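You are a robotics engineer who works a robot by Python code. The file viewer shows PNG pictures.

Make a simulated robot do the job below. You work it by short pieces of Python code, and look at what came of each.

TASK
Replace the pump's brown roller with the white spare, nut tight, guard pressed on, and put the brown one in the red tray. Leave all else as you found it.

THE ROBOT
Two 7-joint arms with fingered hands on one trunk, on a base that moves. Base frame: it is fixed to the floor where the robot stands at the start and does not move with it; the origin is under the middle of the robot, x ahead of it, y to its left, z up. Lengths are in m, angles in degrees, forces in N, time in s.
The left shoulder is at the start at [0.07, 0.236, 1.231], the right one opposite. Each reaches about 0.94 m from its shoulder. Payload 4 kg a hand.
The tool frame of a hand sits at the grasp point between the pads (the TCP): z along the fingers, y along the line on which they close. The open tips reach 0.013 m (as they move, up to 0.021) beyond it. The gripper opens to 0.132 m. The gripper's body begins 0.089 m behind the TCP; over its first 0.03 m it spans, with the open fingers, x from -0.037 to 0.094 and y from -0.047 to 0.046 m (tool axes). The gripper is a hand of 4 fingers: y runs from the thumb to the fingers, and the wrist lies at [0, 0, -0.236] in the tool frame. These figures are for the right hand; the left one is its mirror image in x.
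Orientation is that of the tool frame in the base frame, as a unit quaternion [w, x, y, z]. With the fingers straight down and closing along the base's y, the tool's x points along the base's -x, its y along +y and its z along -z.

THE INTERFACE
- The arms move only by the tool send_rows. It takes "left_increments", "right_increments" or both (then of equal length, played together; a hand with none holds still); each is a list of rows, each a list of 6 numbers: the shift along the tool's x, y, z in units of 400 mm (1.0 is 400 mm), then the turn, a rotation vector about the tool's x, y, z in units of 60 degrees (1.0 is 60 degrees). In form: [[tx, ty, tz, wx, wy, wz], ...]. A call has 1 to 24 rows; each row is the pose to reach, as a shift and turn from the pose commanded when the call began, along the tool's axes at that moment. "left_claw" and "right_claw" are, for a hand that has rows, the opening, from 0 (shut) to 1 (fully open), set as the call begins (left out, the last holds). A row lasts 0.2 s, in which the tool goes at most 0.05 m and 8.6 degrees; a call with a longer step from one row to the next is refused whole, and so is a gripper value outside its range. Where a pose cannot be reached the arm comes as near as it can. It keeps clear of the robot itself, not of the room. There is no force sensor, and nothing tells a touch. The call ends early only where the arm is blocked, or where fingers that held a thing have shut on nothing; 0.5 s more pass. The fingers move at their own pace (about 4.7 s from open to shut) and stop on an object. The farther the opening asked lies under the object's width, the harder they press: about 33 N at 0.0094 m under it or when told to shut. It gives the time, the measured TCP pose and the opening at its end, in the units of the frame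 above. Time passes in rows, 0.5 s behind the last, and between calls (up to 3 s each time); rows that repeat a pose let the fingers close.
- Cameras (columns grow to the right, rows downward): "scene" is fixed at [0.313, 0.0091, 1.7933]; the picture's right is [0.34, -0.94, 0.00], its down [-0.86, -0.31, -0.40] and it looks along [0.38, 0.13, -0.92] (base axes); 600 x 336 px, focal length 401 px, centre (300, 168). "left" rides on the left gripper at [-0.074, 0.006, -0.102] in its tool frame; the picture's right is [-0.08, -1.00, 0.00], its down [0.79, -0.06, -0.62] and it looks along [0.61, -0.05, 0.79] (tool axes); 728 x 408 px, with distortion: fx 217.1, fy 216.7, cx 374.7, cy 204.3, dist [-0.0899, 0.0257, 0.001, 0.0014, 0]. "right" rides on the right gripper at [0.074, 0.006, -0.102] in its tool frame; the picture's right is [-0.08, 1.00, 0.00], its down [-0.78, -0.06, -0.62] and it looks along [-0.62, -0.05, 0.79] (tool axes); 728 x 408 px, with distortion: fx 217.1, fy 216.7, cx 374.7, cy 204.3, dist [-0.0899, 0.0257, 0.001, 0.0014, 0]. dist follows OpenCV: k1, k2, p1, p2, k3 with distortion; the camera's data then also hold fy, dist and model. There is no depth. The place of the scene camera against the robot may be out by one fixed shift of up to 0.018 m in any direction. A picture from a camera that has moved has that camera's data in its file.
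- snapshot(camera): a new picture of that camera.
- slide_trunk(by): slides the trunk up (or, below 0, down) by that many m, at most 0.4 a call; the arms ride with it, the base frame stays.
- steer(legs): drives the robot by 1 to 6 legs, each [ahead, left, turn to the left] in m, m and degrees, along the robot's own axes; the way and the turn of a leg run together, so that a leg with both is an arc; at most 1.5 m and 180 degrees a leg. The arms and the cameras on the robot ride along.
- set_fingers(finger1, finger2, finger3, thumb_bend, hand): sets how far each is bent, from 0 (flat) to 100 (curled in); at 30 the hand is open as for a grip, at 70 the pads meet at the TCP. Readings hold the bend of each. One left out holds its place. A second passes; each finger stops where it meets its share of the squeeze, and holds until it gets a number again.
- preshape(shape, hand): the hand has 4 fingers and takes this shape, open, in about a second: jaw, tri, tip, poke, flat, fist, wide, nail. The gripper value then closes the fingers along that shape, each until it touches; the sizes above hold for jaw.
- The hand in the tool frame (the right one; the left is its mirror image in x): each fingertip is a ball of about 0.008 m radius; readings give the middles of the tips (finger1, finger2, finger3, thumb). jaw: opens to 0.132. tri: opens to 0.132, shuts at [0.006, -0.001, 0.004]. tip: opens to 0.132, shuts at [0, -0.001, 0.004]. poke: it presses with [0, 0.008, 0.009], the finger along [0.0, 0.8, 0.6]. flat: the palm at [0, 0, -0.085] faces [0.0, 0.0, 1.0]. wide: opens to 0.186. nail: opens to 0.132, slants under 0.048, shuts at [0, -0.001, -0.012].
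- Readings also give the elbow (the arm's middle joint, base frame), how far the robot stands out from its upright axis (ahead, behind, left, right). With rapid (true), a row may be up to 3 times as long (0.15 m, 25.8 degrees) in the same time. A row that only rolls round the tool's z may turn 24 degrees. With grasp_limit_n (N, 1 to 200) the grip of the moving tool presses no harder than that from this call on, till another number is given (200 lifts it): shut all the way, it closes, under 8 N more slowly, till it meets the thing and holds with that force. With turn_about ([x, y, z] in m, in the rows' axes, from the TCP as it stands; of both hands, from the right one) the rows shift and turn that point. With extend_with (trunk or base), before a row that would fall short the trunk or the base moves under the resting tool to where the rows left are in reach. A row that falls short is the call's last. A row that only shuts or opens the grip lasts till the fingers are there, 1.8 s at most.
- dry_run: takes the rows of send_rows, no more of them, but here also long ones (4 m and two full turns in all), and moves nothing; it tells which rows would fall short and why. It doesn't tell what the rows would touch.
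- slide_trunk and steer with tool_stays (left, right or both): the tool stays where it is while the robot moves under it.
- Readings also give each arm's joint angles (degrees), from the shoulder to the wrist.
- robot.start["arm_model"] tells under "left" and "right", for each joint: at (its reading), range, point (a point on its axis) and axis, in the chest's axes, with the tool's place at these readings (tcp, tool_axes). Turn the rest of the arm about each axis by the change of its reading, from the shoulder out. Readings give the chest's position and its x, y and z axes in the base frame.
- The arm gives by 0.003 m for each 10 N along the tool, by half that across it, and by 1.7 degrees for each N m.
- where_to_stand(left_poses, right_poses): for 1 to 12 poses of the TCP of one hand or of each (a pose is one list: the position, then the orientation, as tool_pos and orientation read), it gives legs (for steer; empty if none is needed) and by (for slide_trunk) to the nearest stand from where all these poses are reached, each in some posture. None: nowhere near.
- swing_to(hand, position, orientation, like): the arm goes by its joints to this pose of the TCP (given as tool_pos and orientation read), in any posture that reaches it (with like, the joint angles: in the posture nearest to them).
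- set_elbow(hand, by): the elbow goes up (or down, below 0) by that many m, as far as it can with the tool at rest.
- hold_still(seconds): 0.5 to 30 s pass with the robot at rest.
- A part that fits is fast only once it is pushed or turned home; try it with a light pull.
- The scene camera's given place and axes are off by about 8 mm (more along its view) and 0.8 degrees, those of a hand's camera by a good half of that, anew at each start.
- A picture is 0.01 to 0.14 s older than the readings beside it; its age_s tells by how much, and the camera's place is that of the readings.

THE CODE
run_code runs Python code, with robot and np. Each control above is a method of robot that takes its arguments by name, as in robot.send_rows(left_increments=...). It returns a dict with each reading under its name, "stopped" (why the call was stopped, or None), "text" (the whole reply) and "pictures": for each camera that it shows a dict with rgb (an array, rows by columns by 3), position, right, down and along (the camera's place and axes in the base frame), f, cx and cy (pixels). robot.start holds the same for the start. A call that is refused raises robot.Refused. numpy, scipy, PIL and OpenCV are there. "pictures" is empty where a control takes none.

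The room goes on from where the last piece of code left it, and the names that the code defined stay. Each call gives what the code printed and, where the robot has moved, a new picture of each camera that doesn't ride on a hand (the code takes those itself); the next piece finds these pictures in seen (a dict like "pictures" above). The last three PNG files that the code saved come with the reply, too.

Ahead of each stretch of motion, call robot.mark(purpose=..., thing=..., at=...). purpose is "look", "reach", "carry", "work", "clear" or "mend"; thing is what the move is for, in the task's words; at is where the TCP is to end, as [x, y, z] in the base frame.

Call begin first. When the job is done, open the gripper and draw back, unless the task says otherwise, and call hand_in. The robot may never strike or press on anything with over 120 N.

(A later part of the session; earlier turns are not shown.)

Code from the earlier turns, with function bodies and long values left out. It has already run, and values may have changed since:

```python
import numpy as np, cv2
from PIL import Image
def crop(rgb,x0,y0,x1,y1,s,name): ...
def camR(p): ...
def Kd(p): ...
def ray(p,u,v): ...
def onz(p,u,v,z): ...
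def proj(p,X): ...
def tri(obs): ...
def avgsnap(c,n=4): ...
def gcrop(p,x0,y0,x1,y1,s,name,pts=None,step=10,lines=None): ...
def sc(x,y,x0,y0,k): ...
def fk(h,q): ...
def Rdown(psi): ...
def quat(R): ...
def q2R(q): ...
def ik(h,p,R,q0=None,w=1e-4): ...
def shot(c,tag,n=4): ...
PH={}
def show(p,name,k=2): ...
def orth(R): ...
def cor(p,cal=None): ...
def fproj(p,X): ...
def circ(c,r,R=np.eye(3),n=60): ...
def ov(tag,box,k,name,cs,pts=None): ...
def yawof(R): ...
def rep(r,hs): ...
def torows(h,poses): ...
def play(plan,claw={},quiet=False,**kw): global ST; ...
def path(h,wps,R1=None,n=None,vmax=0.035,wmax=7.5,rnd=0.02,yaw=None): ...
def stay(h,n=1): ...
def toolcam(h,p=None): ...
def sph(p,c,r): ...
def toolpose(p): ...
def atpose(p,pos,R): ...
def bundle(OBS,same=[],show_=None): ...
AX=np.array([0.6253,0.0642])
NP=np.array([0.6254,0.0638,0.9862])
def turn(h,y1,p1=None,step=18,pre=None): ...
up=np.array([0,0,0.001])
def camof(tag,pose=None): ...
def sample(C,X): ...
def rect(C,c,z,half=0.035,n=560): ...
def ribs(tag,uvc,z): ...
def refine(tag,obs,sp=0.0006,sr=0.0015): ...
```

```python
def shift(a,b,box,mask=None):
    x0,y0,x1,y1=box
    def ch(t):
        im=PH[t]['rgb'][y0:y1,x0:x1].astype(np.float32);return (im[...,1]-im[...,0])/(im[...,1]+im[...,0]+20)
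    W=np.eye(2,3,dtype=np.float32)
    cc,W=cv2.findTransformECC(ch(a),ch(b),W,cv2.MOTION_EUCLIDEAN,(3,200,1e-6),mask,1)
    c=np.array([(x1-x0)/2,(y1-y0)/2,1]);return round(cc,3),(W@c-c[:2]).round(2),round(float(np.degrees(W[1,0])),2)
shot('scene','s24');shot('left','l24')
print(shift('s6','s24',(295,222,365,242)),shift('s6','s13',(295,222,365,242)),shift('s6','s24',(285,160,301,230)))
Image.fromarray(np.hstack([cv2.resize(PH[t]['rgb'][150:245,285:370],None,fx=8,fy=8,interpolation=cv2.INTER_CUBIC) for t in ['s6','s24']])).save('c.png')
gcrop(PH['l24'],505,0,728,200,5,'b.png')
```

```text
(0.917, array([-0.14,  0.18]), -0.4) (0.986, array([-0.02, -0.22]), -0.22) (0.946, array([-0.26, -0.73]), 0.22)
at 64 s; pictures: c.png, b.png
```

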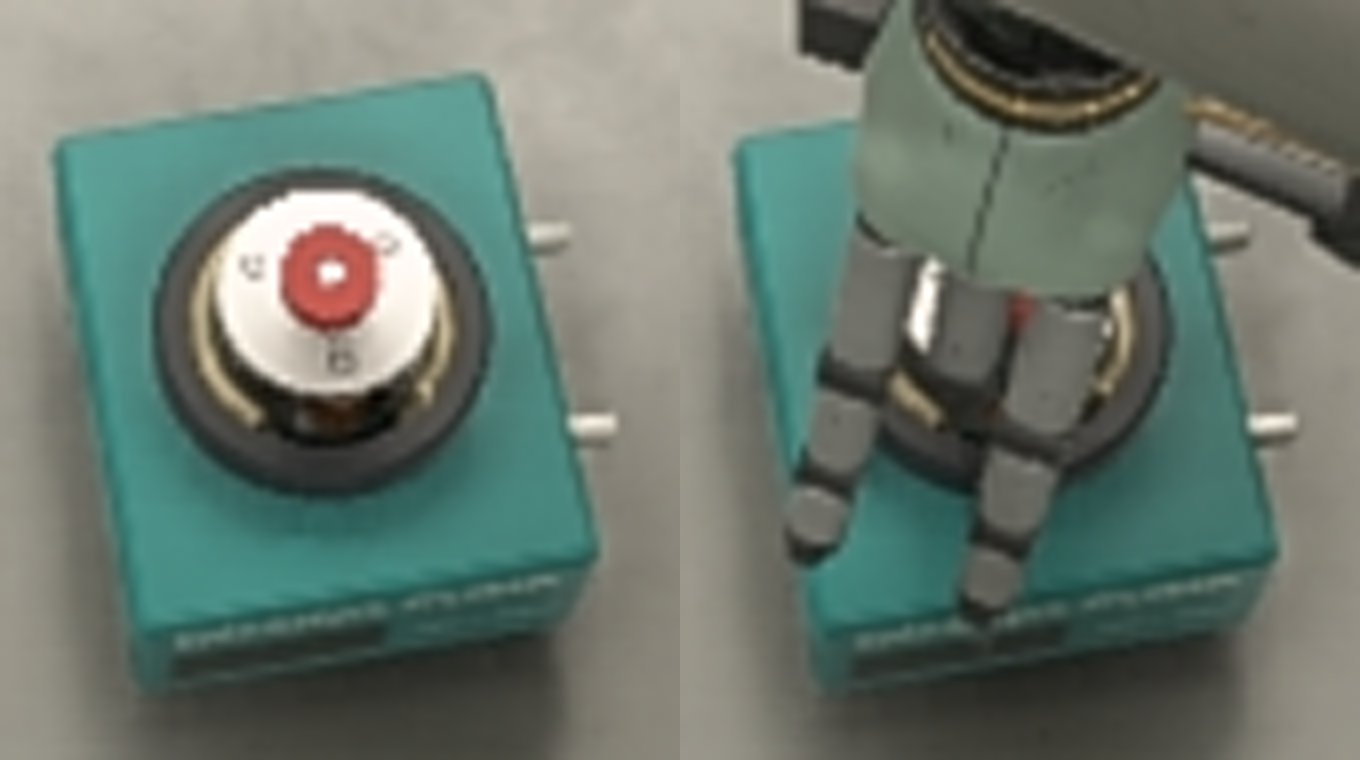

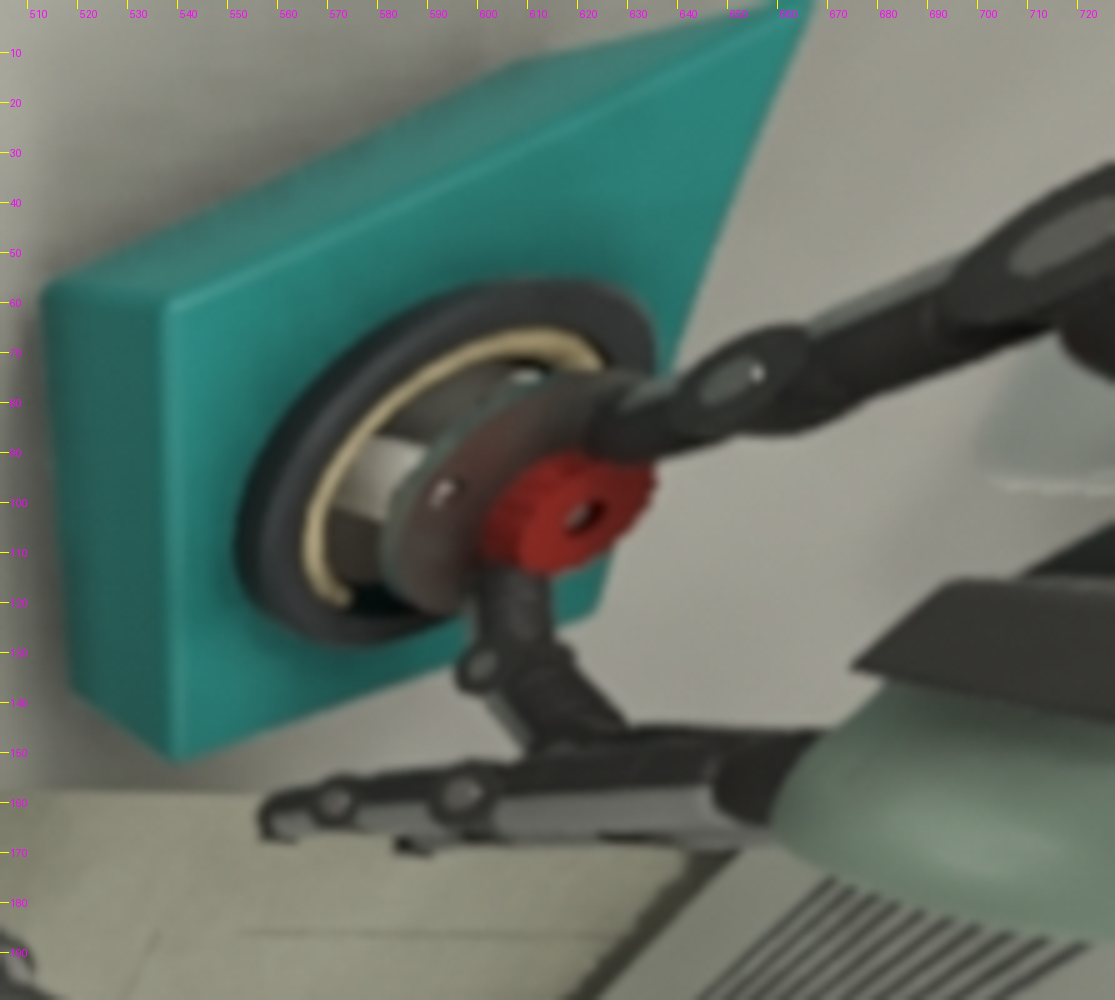

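```python
play({'right':turn('right',250,NP+7.5*up,step=21)})
print(toolpose(shot('right','r25'))[0])
gcrop(PH['r25'],300,90,460,230,7,'b.png');gcrop(shot('left','l25'),540,45,680,150,7,'c.png')
```

```text
t 66.4 stopped: None
right cmd [0.6254 0.0638 0.9937] yaw 250.0 meas-cmd mm [ 0.6 -0.2 -2.3] rot err [-0.23  0.12  0.21] open 0.0209 
  q [132.3, 17.8, -131.8, 113.2, -51.0, 27.0, -160.4] bend [18.0, 64.0, 18.0, 63.0] 
  tips [[0.0231, 0.0836, 0.0016], [0.0002, 0.0173, 0.0052], [-0.0228, 0.0832, 0.0022], [-0.0001, -0.02, 0.003]] chest z 1.2308
[0.62568088 0.06310218 0.99042465]
at 66 s; pictures: scene, b.png, c.png
```

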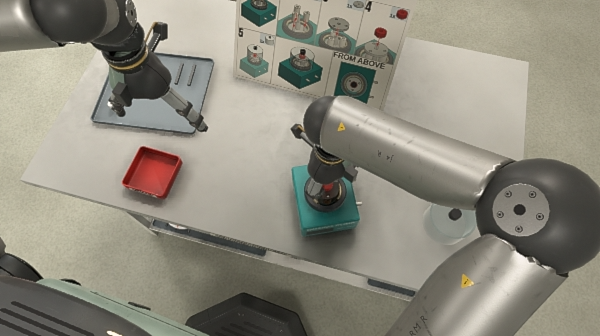

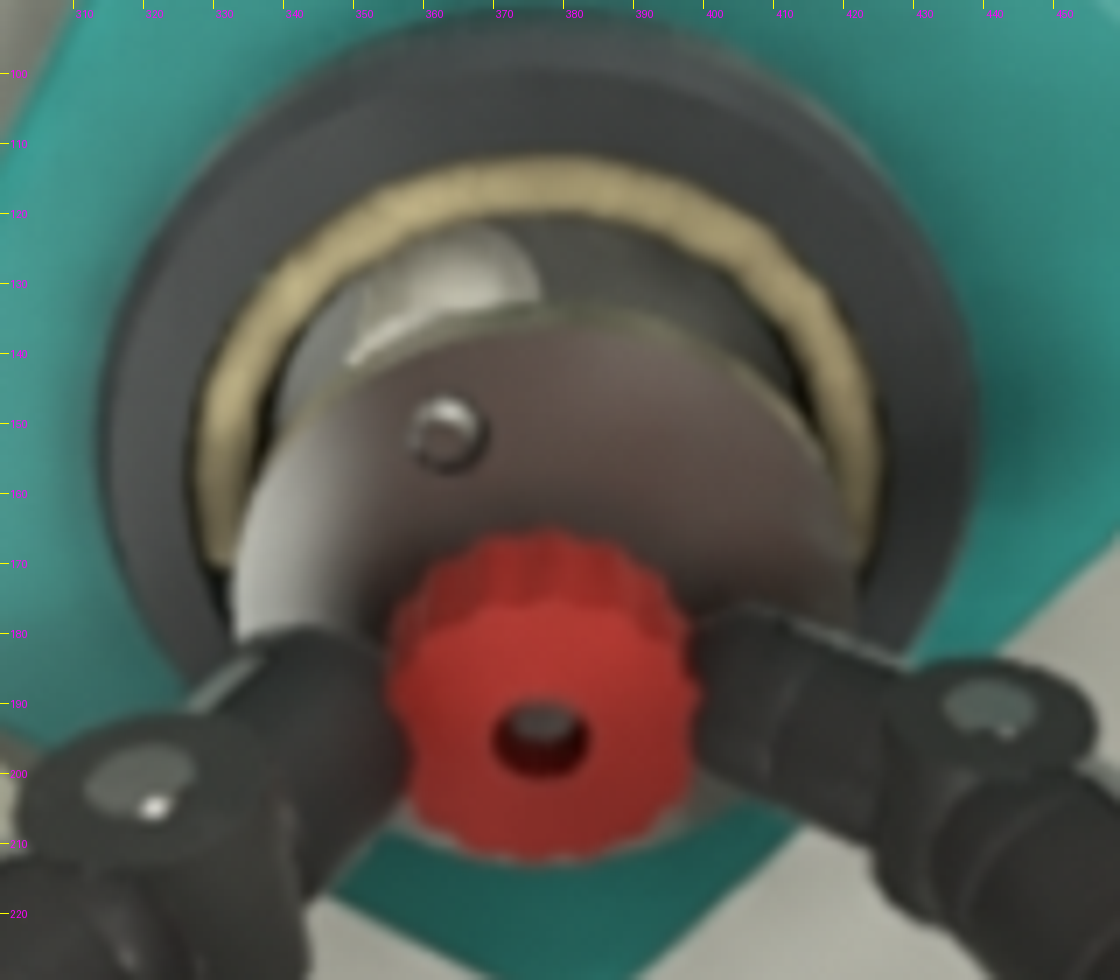

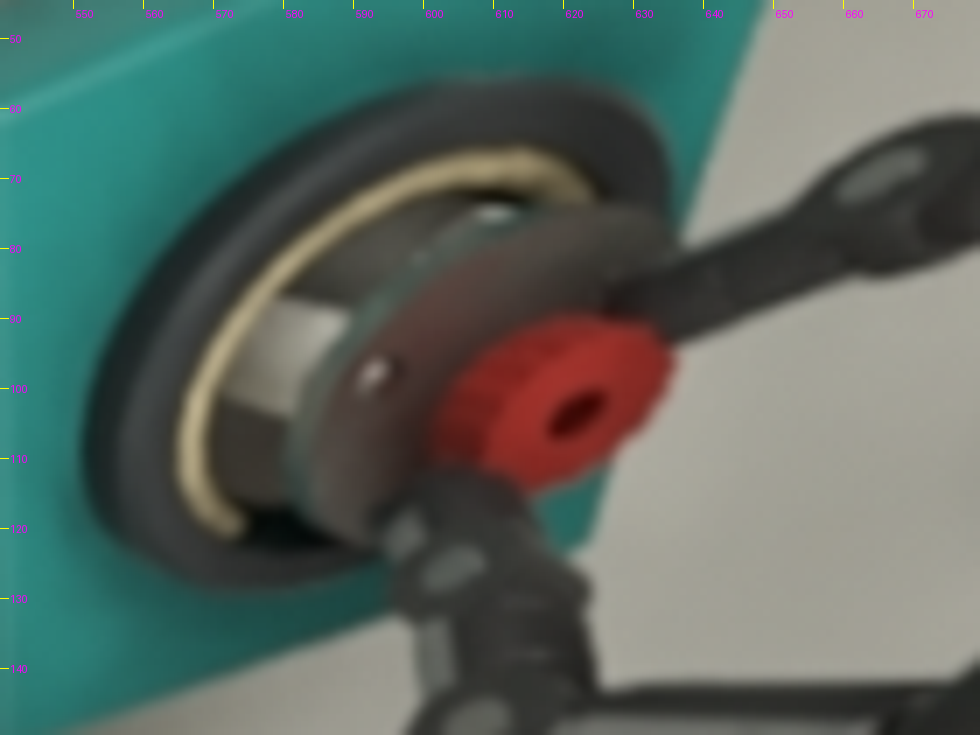

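```python
def unstroke(z0,tag):
    robot.mark(purpose="reach",thing="nut",at=list(NP+z0*up))
    play({'right':[(NP+(z0+1)*up,Rdown(250))]*3},claw={'right':0.038})
    play({'right':turn('right',-76,NP+z0*up,step=22)})
    shot('right',tag+'a')
    play({'right':stay('right',1)},claw={'right':0.012})
    print(toolpose(shot('right',tag+'b'))[0])
    robot.mark(purpose="work",thing="nut",at=list(NP+(z0+6)*up))
    play({'right':turn('right',250,NP+(z0+6)*up,step=21)})
    print(toolpose(shot('right',tag+'c'))[0])
    gcrop(PH[tag+'b'],300,90,460,230,7,'a.png');gcrop(PH[tag+'c'],300,90,460,230,7,'b.png');gcrop(shot('left',tag+'l'),540,45,680,150,7,'c.png')
unstroke(2.8,'u4')
```

```text
t 67.4 stopped: None
right cmd [0.6254 0.0638 0.99  ] yaw 250.0 meas-cmd mm [0.6 0.9 0.6] rot err [ 0.03  0.16 -0.11] open 0.0316 
  q [132.0, 17.7, -131.8, 112.9, -50.9, 27.1, -160.4] bend [15.0, 60.0, 15.0, 60.0] 
  tips [[0.023, 0.0875, -0.0018], [0.0001, 0.0247, 0.0059], [-0.023, 0.0884, -0.0002], [-0.0008, -0.0254, 0.0046]] chest z 1.2301
t 71.5 stopped: None
right cmd [0.6254 0.0638 0.989 ] yaw -76.0 meas-cmd mm [ 0.9 -0.1 -1.4] rot err [-0.04  0.32 -0.19] open 0.0371 
  q [118.3, 25.4, -113.3, 110.6, -71.2, 20.3, 159.4] bend [3.0, 58.0, 3.0, 58.0] 
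  tips [[0.0225, 0.0996, -0.0094], [-0.0005, 0.0274, 0.0062], [-0.0225, 0.0987, -0.009], [0.0002, -0.0288, 0.0043]] chest z 1.23
t 73.5 stopped: None
right cmd [0.6254 0.0638 0.989 ] yaw -76.0 meas-cmd mm [ 0.6  0.1 -0.9] rot err [-0.04  0.32 -0.03] open 0.0213 
  q [118.3, 25.4, -113.2, 110.7, -71.2, 20.2, 159.5] bend [22.0, 63.0, 22.0, 63.0] 
  tips [[0.0227, 0.0817, 0.0018], [0.0, 0.019, 0.0055], [-0.0227, 0.0816, 0.002], [0.0005, -0.0211, 0.0026]] chest z 1.2298
[0.62557838 0.06325521 0.9881236 ]
t 77.5 stopped: None
right cmd [0.6254 0.0638 0.995 ] yaw 250.0 meas-cmd mm [ 0.7  1.2 -1.9] rot err [-0.29  0.22  0.21] open 0.0208 
  q [132.7, 17.6, -131.8, 113.0, -50.9, 27.6, -160.4] bend [27.0, 64.0, 27.0, 63.0] 
  tips [[0.0232, 0.0778, 0.0029], [0.0004, 0.0185, 0.0056], [-0.0223, 0.0783, 0.0042], [0.0, -0.0204, 0.0031]] chest z 1.2314
[0.62537174 0.06390862 0.99297448]
at 77 s; pictures: scene, a.png, b.png, c.png
```

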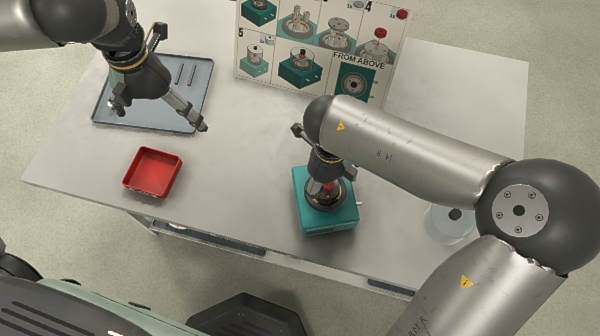

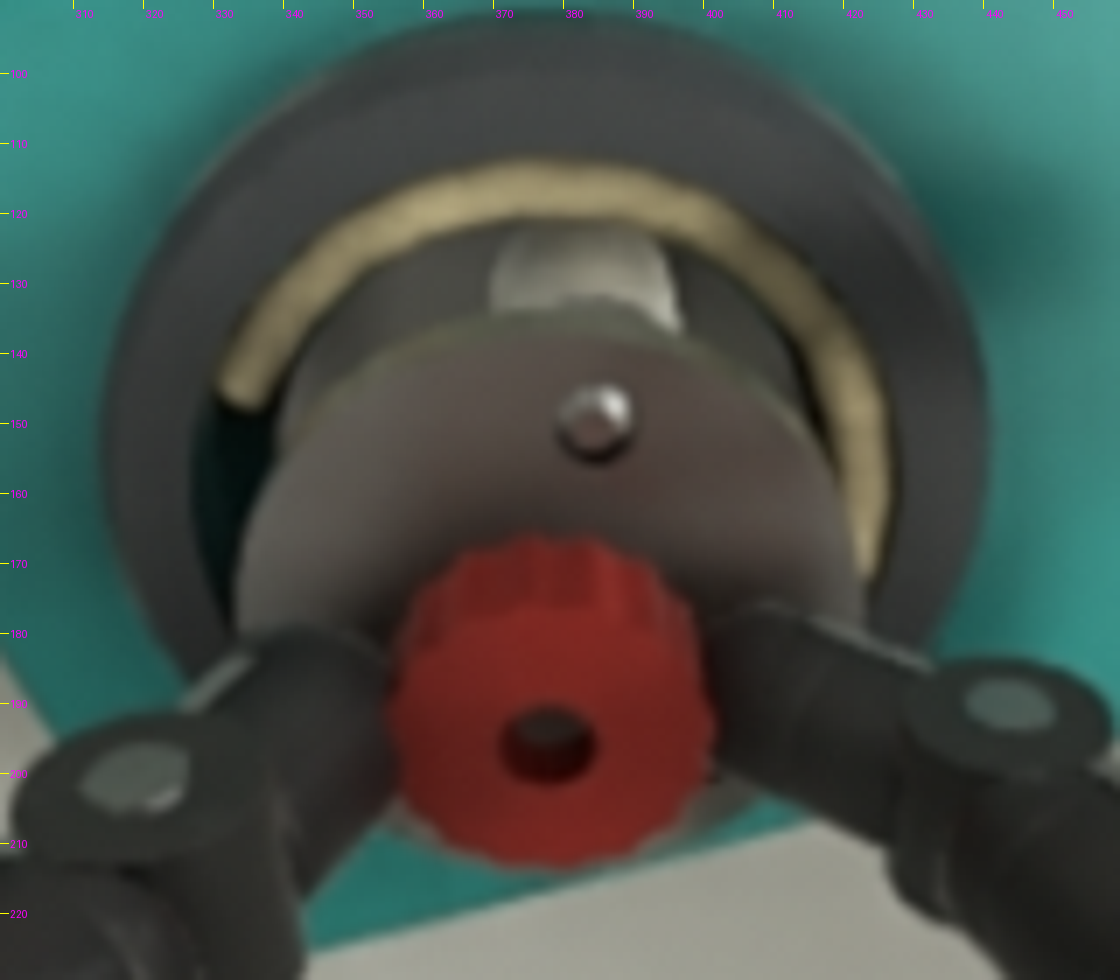

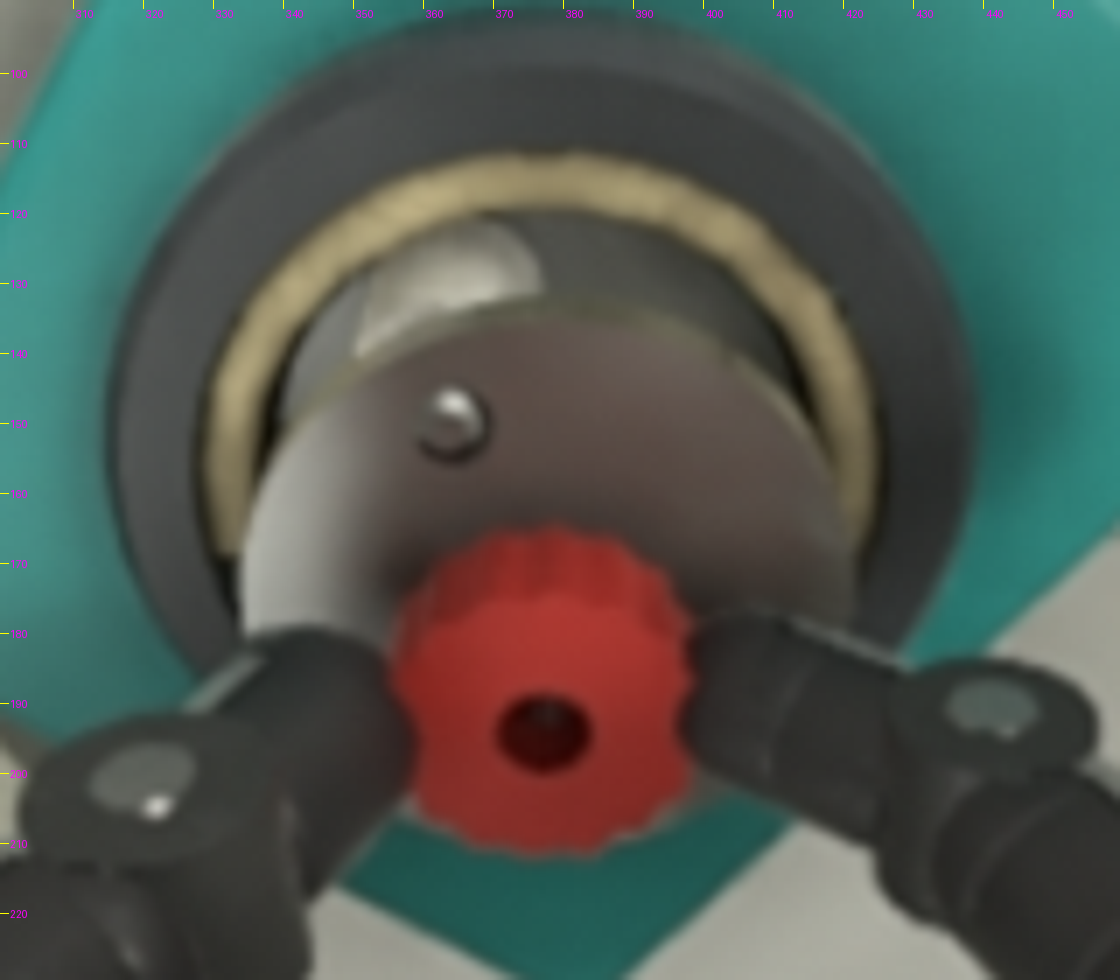

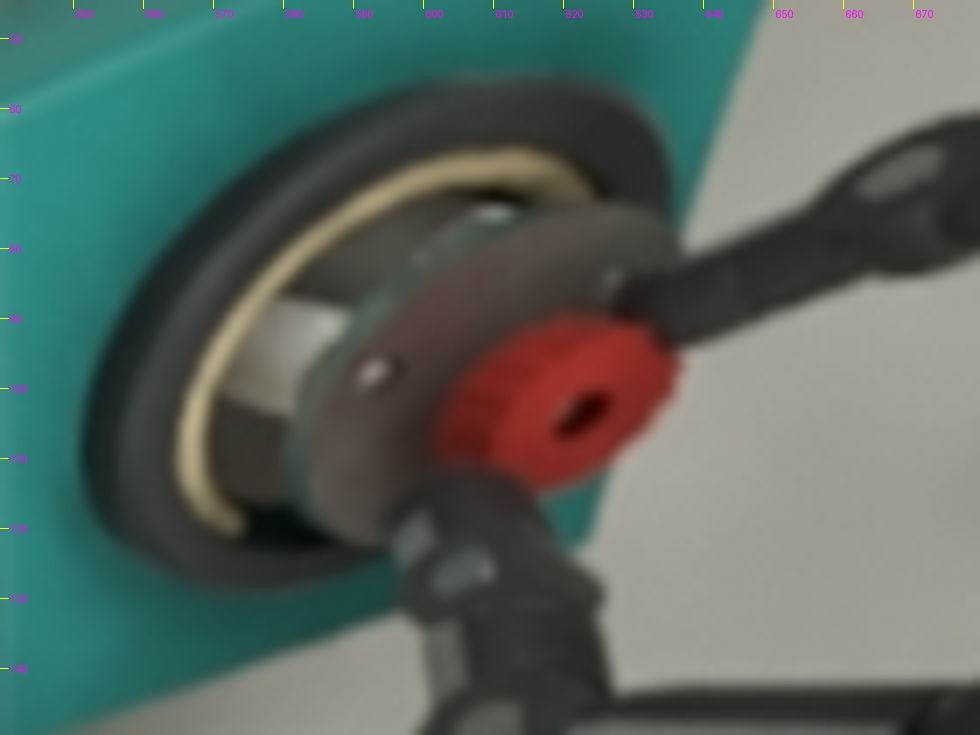

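```python
unstroke(4.2,'u5')
```

```text
t 79.2 stopped: None
right cmd [0.6254 0.0638 0.9914] yaw 250.0 meas-cmd mm [-1.3  0.3  0.3] rot err [-0.26  0.38  0.05] open 0.0385 
  q [132.4, 17.6, -132.0, 113.0, -50.8, 27.4, -160.3] bend [2.0, 58.0, 2.0, 58.0] 
  tips [[0.0228, 0.1027, -0.0125], [-0.0007, 0.0265, 0.0049], [-0.0229, 0.1012, -0.0105], [0.0002, -0.0291, 0.0042]] chest z 1.23
t 83.2 stopped: None
right cmd [0.6254 0.0638 0.9904] yaw -76.0 meas-cmd mm [ 0.6 -0.3  0.3] rot err [ 0.07  0.09 -0.35] open 0.0385 
  q [118.5, 25.5, -113.3, 110.9, -71.1, 20.2, 159.9] bend [2.0, 58.0, 2.0, 58.0] 
  tips [[0.0228, 0.1027, -0.0125], [-0.0007, 0.0265, 0.0049], [-0.0224, 0.1011, -0.0111], [0.0002, -0.0291, 0.0042]] chest z 1.2301
t 85.2 stopped: None
right cmd [0.6254 0.0638 0.9904] yaw -76.0 meas-cmd mm [0.3 0.7 1.4] rot err [ 0.07  0.09 -0.19] open 0.0224 
  q [118.5, 25.4, -113.2, 110.9, -71.2, 20.2, 159.8] bend [24.0, 63.0, 22.0, 63.0] 
  tips [[0.0225, 0.08, 0.0022], [0.0001, 0.0196, 0.0055], [-0.0237, 0.0818, 0.0021], [0.0003, -0.0212, 0.0041]] chest z 1.2301
[0.62471637 0.06440184 0.99042464]
t 89.1 stopped: None
right cmd [0.6254 0.0638 0.9964] yaw 250.0 meas-cmd mm [-0.2  1.1  1.3] rot err [-0.36  0.31  0.05] open 0.0213 
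  q [133.7, 16.9, -132.9, 112.8, -49.5, 28.6, -160.0] bend [27.0, 64.0, 22.0, 64.0] 
  tips [[0.0227, 0.0768, 0.0036], [0.0001, 0.0196, 0.0055], [-0.0237, 0.0818, 0.0021], [0.0003, -0.0205, 0.0026]] chest z 1.2302
[0.62503209 0.06460294 0.99780286]
at 89 s; pictures: scene, a.png, b.png, c.png
```

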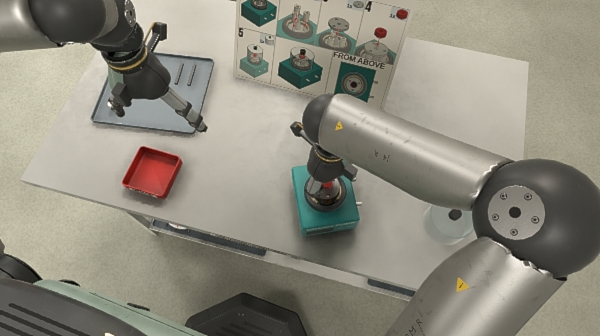

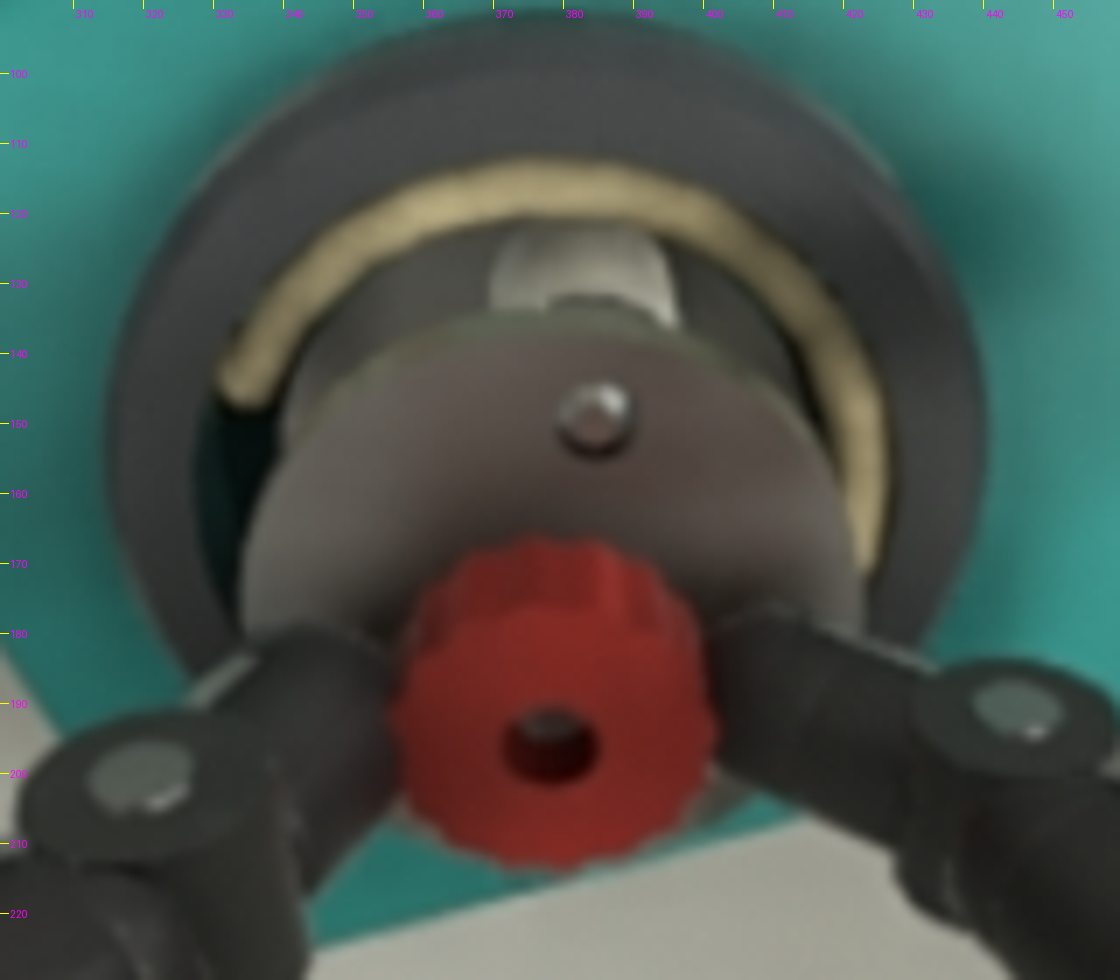

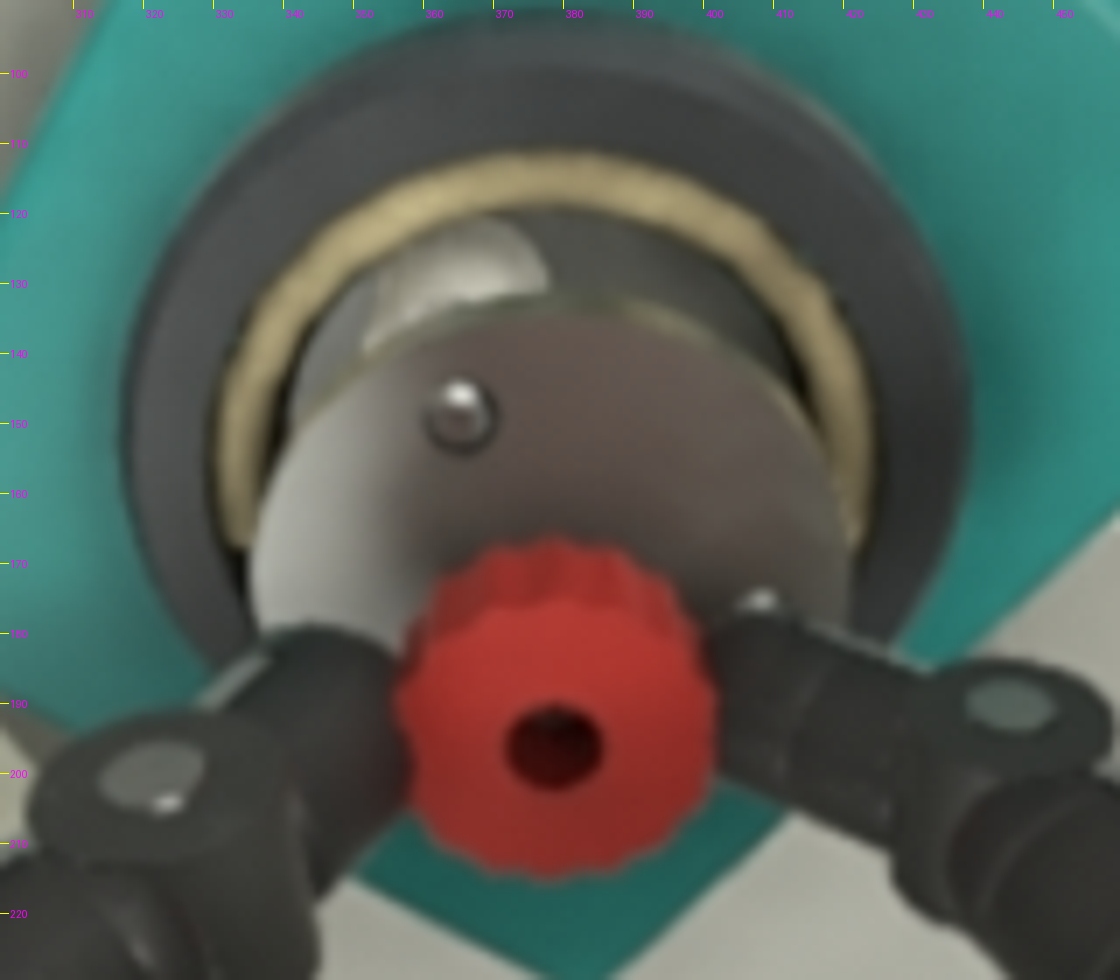

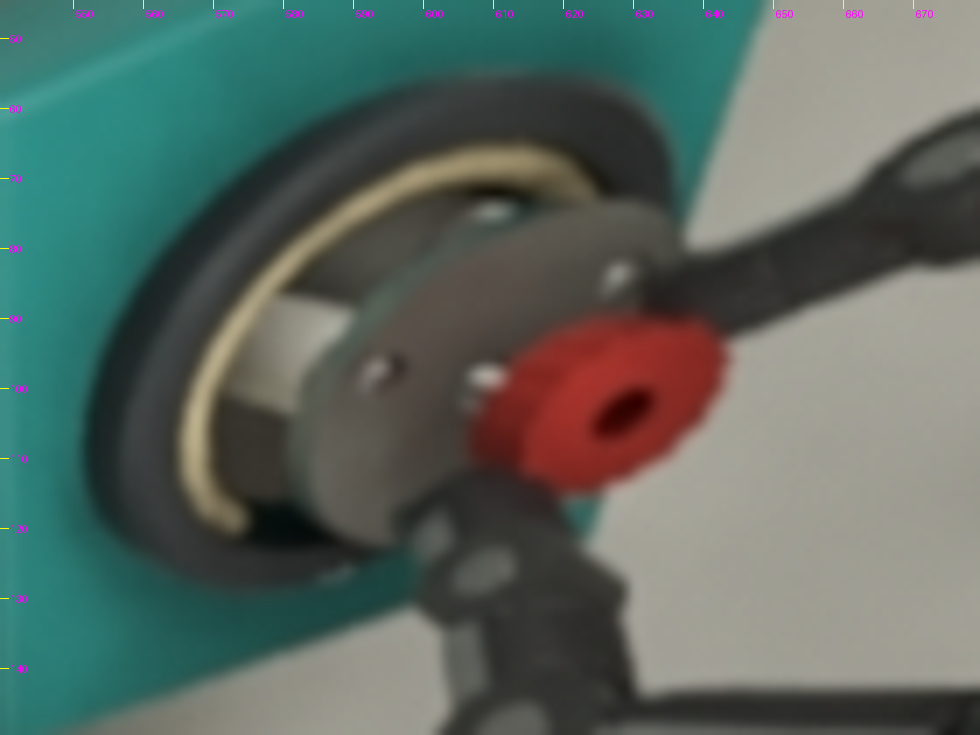

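```python
NS=np.array([0.585,-0.135])
robot.mark(purpose="carry",thing="nut",at=[*NS,0.871])
a=path('right',[[NP[0],NP[1],1.012]],n=3)
play({'right':a});shot('right','r26');shot('left','l26')
play({'right':path('right',[[NP[0],NP[1],1.03],[0.595,-0.09,1.02],[*NS,0.97],[*NS,0.877]],yaw=170,rnd=0.03,n=16)})
print(toolpose(shot('right','r27'))[0]);shot('left','l27');shot('scene','s27')
gcrop(PH['l26'],540,45,690,150,7,'a.png');gcrop(PH['l27'],540,45,680,150,7,'c.png')
tc=cor(toolcam('right',PH['r27']))
gcrop(tc,320,140,440,230,9,'b.png',lines=[fproj(tc,circ([0,0.0006,z],0.0138)) for z in [-0.0008,0.0112]])
```

```text
t 90.3 stopped: None
right cmd [0.6254 0.0638 1.012 ] yaw 250.0 meas-cmd mm [0.4 1.3 0.2] rot err [-0.26  0.38 -0.11] open 0.0213 
  q [135.5, 17.5, -132.3, 112.8, -50.5, 30.5, -160.2] bend [27.0, 64.0, 22.0, 64.0] 
  tips [[0.0227, 0.0768, 0.0036], [0.0001, 0.0196, 0.0055], [-0.0237, 0.0818, 0.0021], [0.0003, -0.0205, 0.0026]] chest z 1.2302
t 94.6 stopped: None
right cmd [ 0.585 -0.135  0.877] yaw 170.0 meas-cmd mm [-1.4  2.   1.9] rot err [0.12 0.1  0.24] open 0.0213 
  q [113.0, 55.6, -127.8, 119.7, -67.7, 2.1, -110.1] bend [27.0, 64.0, 22.0, 64.0] 
  tips [[0.0227, 0.0768, 0.0036], [0.0001, 0.0196, 0.0055], [-0.0237, 0.0818, 0.0021], [0.0003, -0.0205, 0.0026]] chest z 1.231
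[ 0.58368089 -0.13331007  0.87820669]
at 95 s; pictures: scene, a.png, c.png, b.png
```

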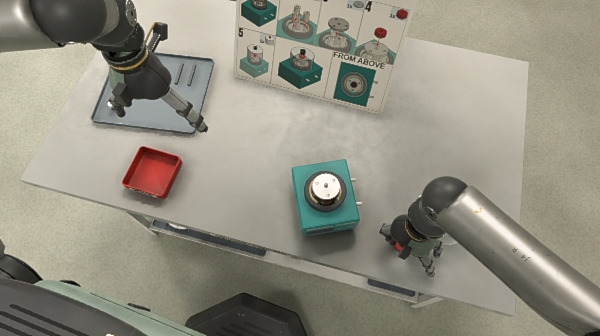

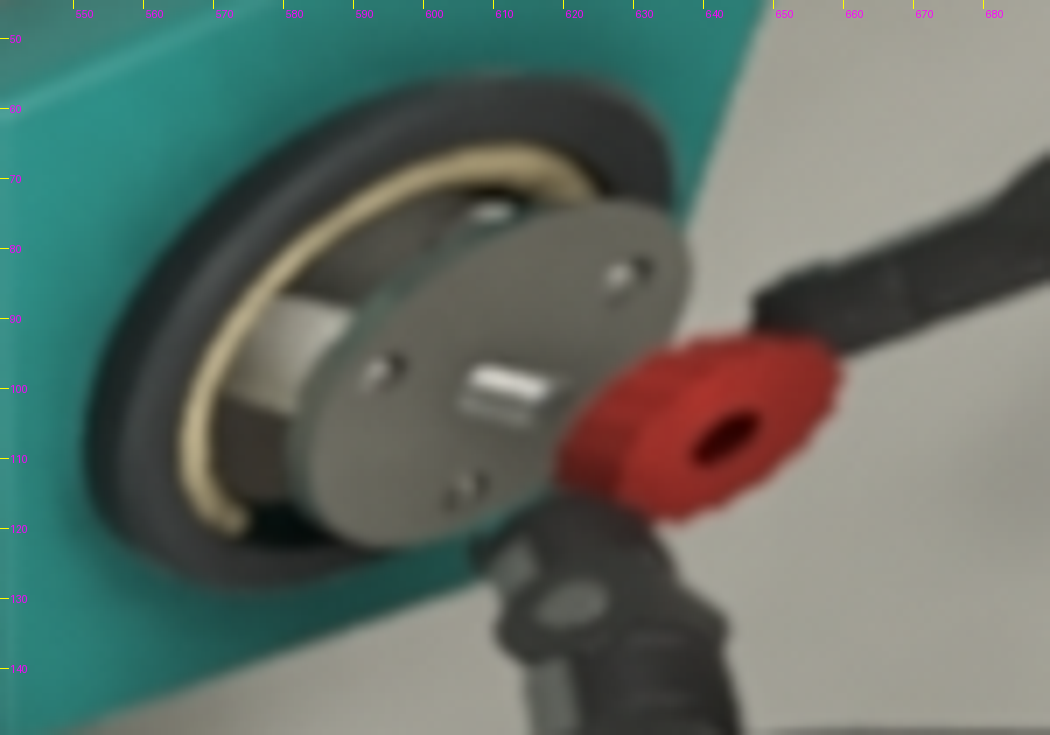

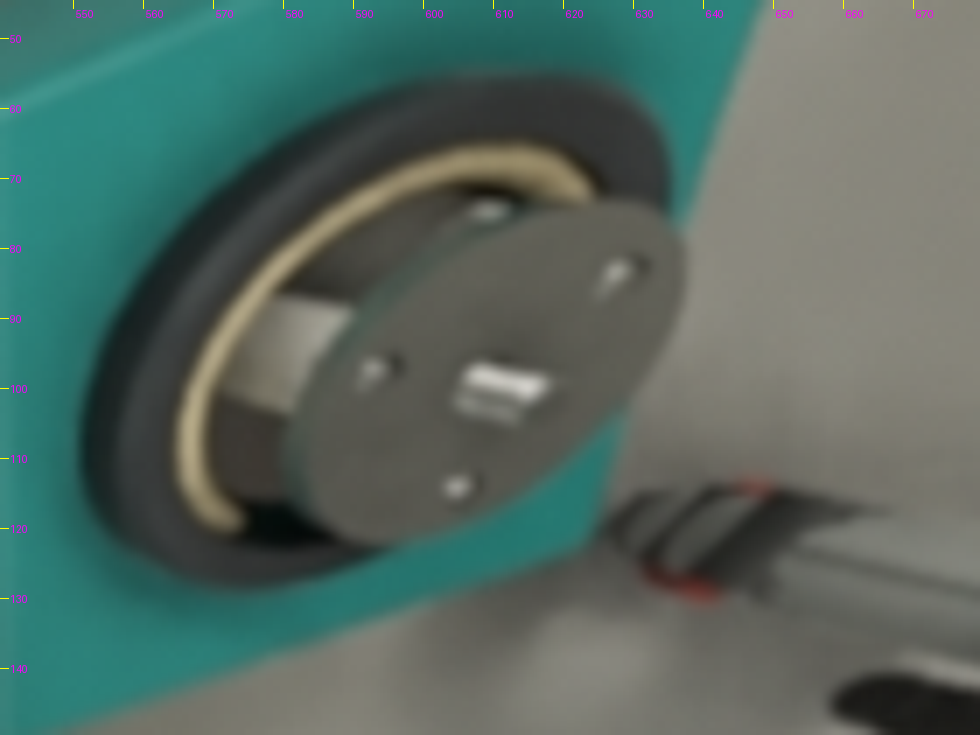

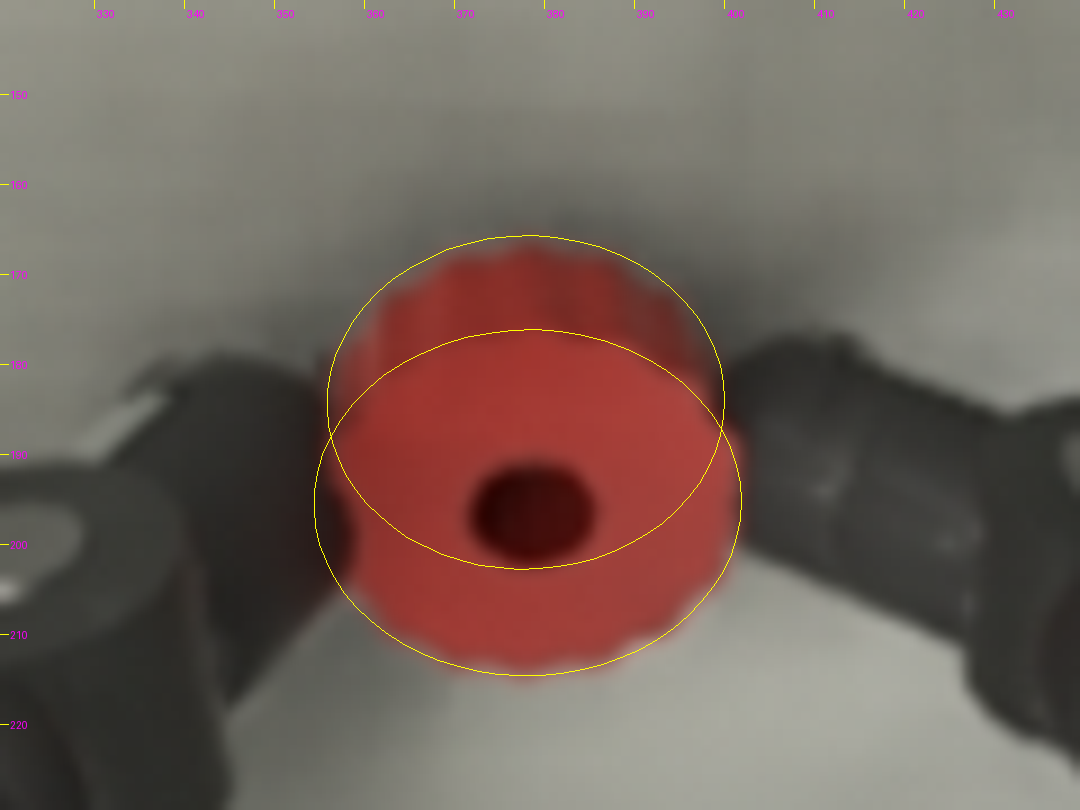

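```python
play({'right':path('right',[[*NS,0.869]],n=3)})
print(toolpose(shot('right','r28'))[0])
robot.mark(purpose="clear",thing="nut",at=[*NS,0.870])
play({'right':stay('right',1)},claw={'right':0.042})
print(toolpose(shot('right','r29'))[0])
gcrop(PH['r28'],320,140,440,230,8,'a.png');gcrop(PH['r29'],320,140,440,230,8,'b.png')
```

```text
t 95.4 stopped: None
right cmd [ 0.585 -0.135  0.869] yaw 170.0 meas-cmd mm [0.4 2.5 5.5] rot err [ 0.23 -0.02  0.24] open 0.0215 
  q [112.3, 55.6, -127.8, 119.3, -67.2, 1.6, -110.4] bend [27.0, 64.0, 22.0, 64.0] 
  tips [[0.0227, 0.0768, 0.0036], [0.0001, 0.0196, 0.0055], [-0.0237, 0.0818, 0.0021], [-0.0002, -0.0194, 0.0025]] chest z 1.2322
[ 0.5841119  -0.13321419  0.87410749]
t 97.1 stopped: None
right cmd [ 0.585 -0.135  0.869] yaw 170.0 meas-cmd mm [0.9 2.7 5.3] rot err [ 0.22 -0.13  0.36] open 0.0422 
  q [112.3, 55.5, -127.8, 119.2, -67.0, 1.6, -110.4] bend [3.0, 61.0, 3.0, 56.0] 
  tips [[0.0233, 0.0996, -0.0099], [0.0006, 0.0232, 0.0026], [-0.0228, 0.0989, -0.0099], [-0.0005, -0.0305, 0.0027]] chest z 1.2327
[ 0.58529942 -0.1334632   0.87337748]
at 97 s; pictures: scene, a.png, b.png
```

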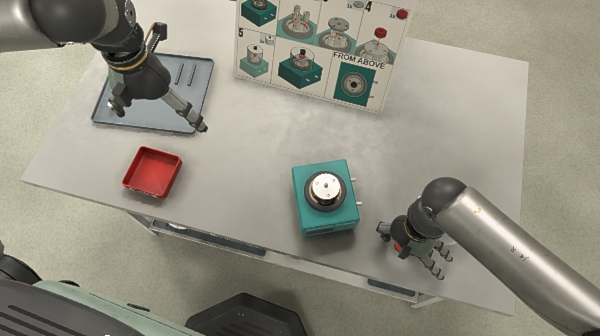

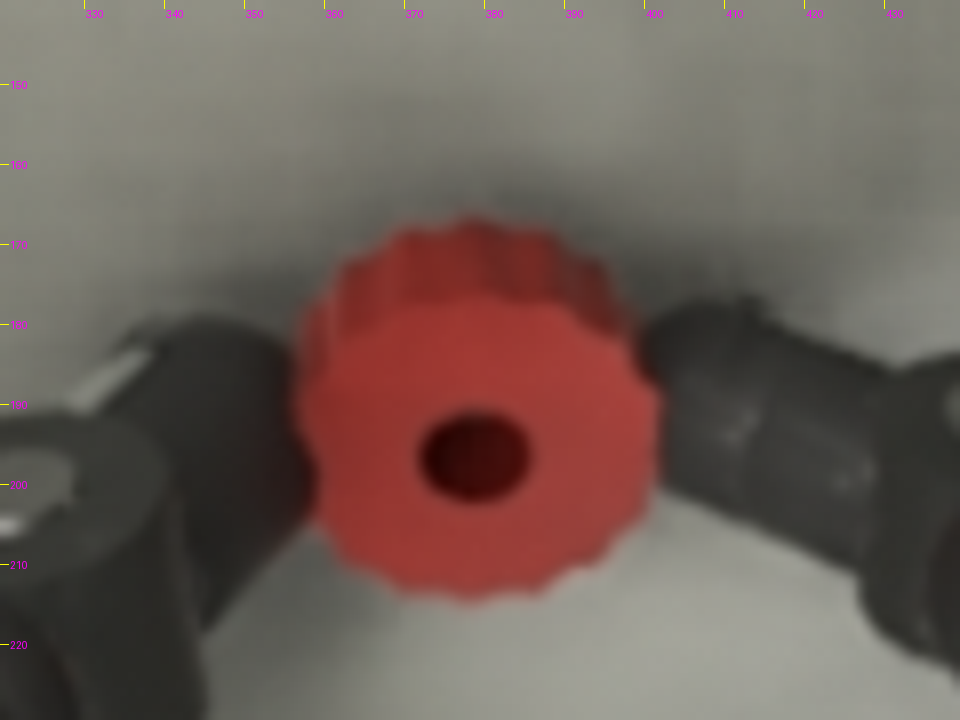

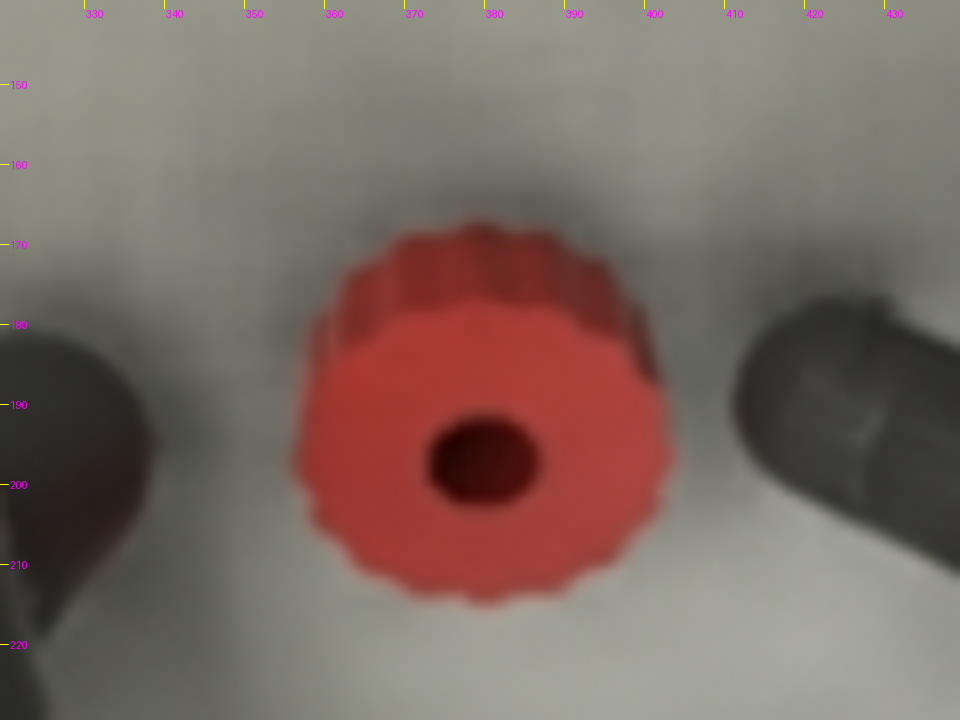

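```python
NUT_SET=(toolpose(PH['r29'])[0].copy(),170.)
robot.mark(purpose="reach",thing="rotor plate",at=[*AX,0.976])
play({'right':path('right',[[*NS,0.97],[0.61,0.0,1.03],[*AX,1.025],[*AX,0.997]],yaw=89,rnd=0.03,n=16)},claw={'right':0.072})
print(toolpose(shot('right','r30'))[0]);shot('left','l30')
gcrop(PH['r30'],300,90,460,230,8,'a.png');gcrop(PH['l27'],570,65,650,130,14,'b.png');show(PH['r30'],'c.png')
```

```text
t 100.7 stopped: None
right cmd [0.6253 0.0642 0.997 ] yaw 89.0 meas-cmd mm [-0.7  1.1  0.4] rot err [ 0.    0.49 -0.05] open 0.0748 
  q [121.6, 24.4, -116.1, 111.0, -68.3, 22.6, -4.7] bend [1.0, 48.0, 2.0, 47.0] 
  tips [[0.0225, 0.1022, -0.0117], [0.0005, 0.0442, 0.0055], [-0.0224, 0.1018, -0.0118], [0.0002, -0.046, 0.0043]] chest z 1.2314
[0.62410304 0.06478745 0.99725585]
at 101 s; pictures: scene, a.png, b.png, c.png
```

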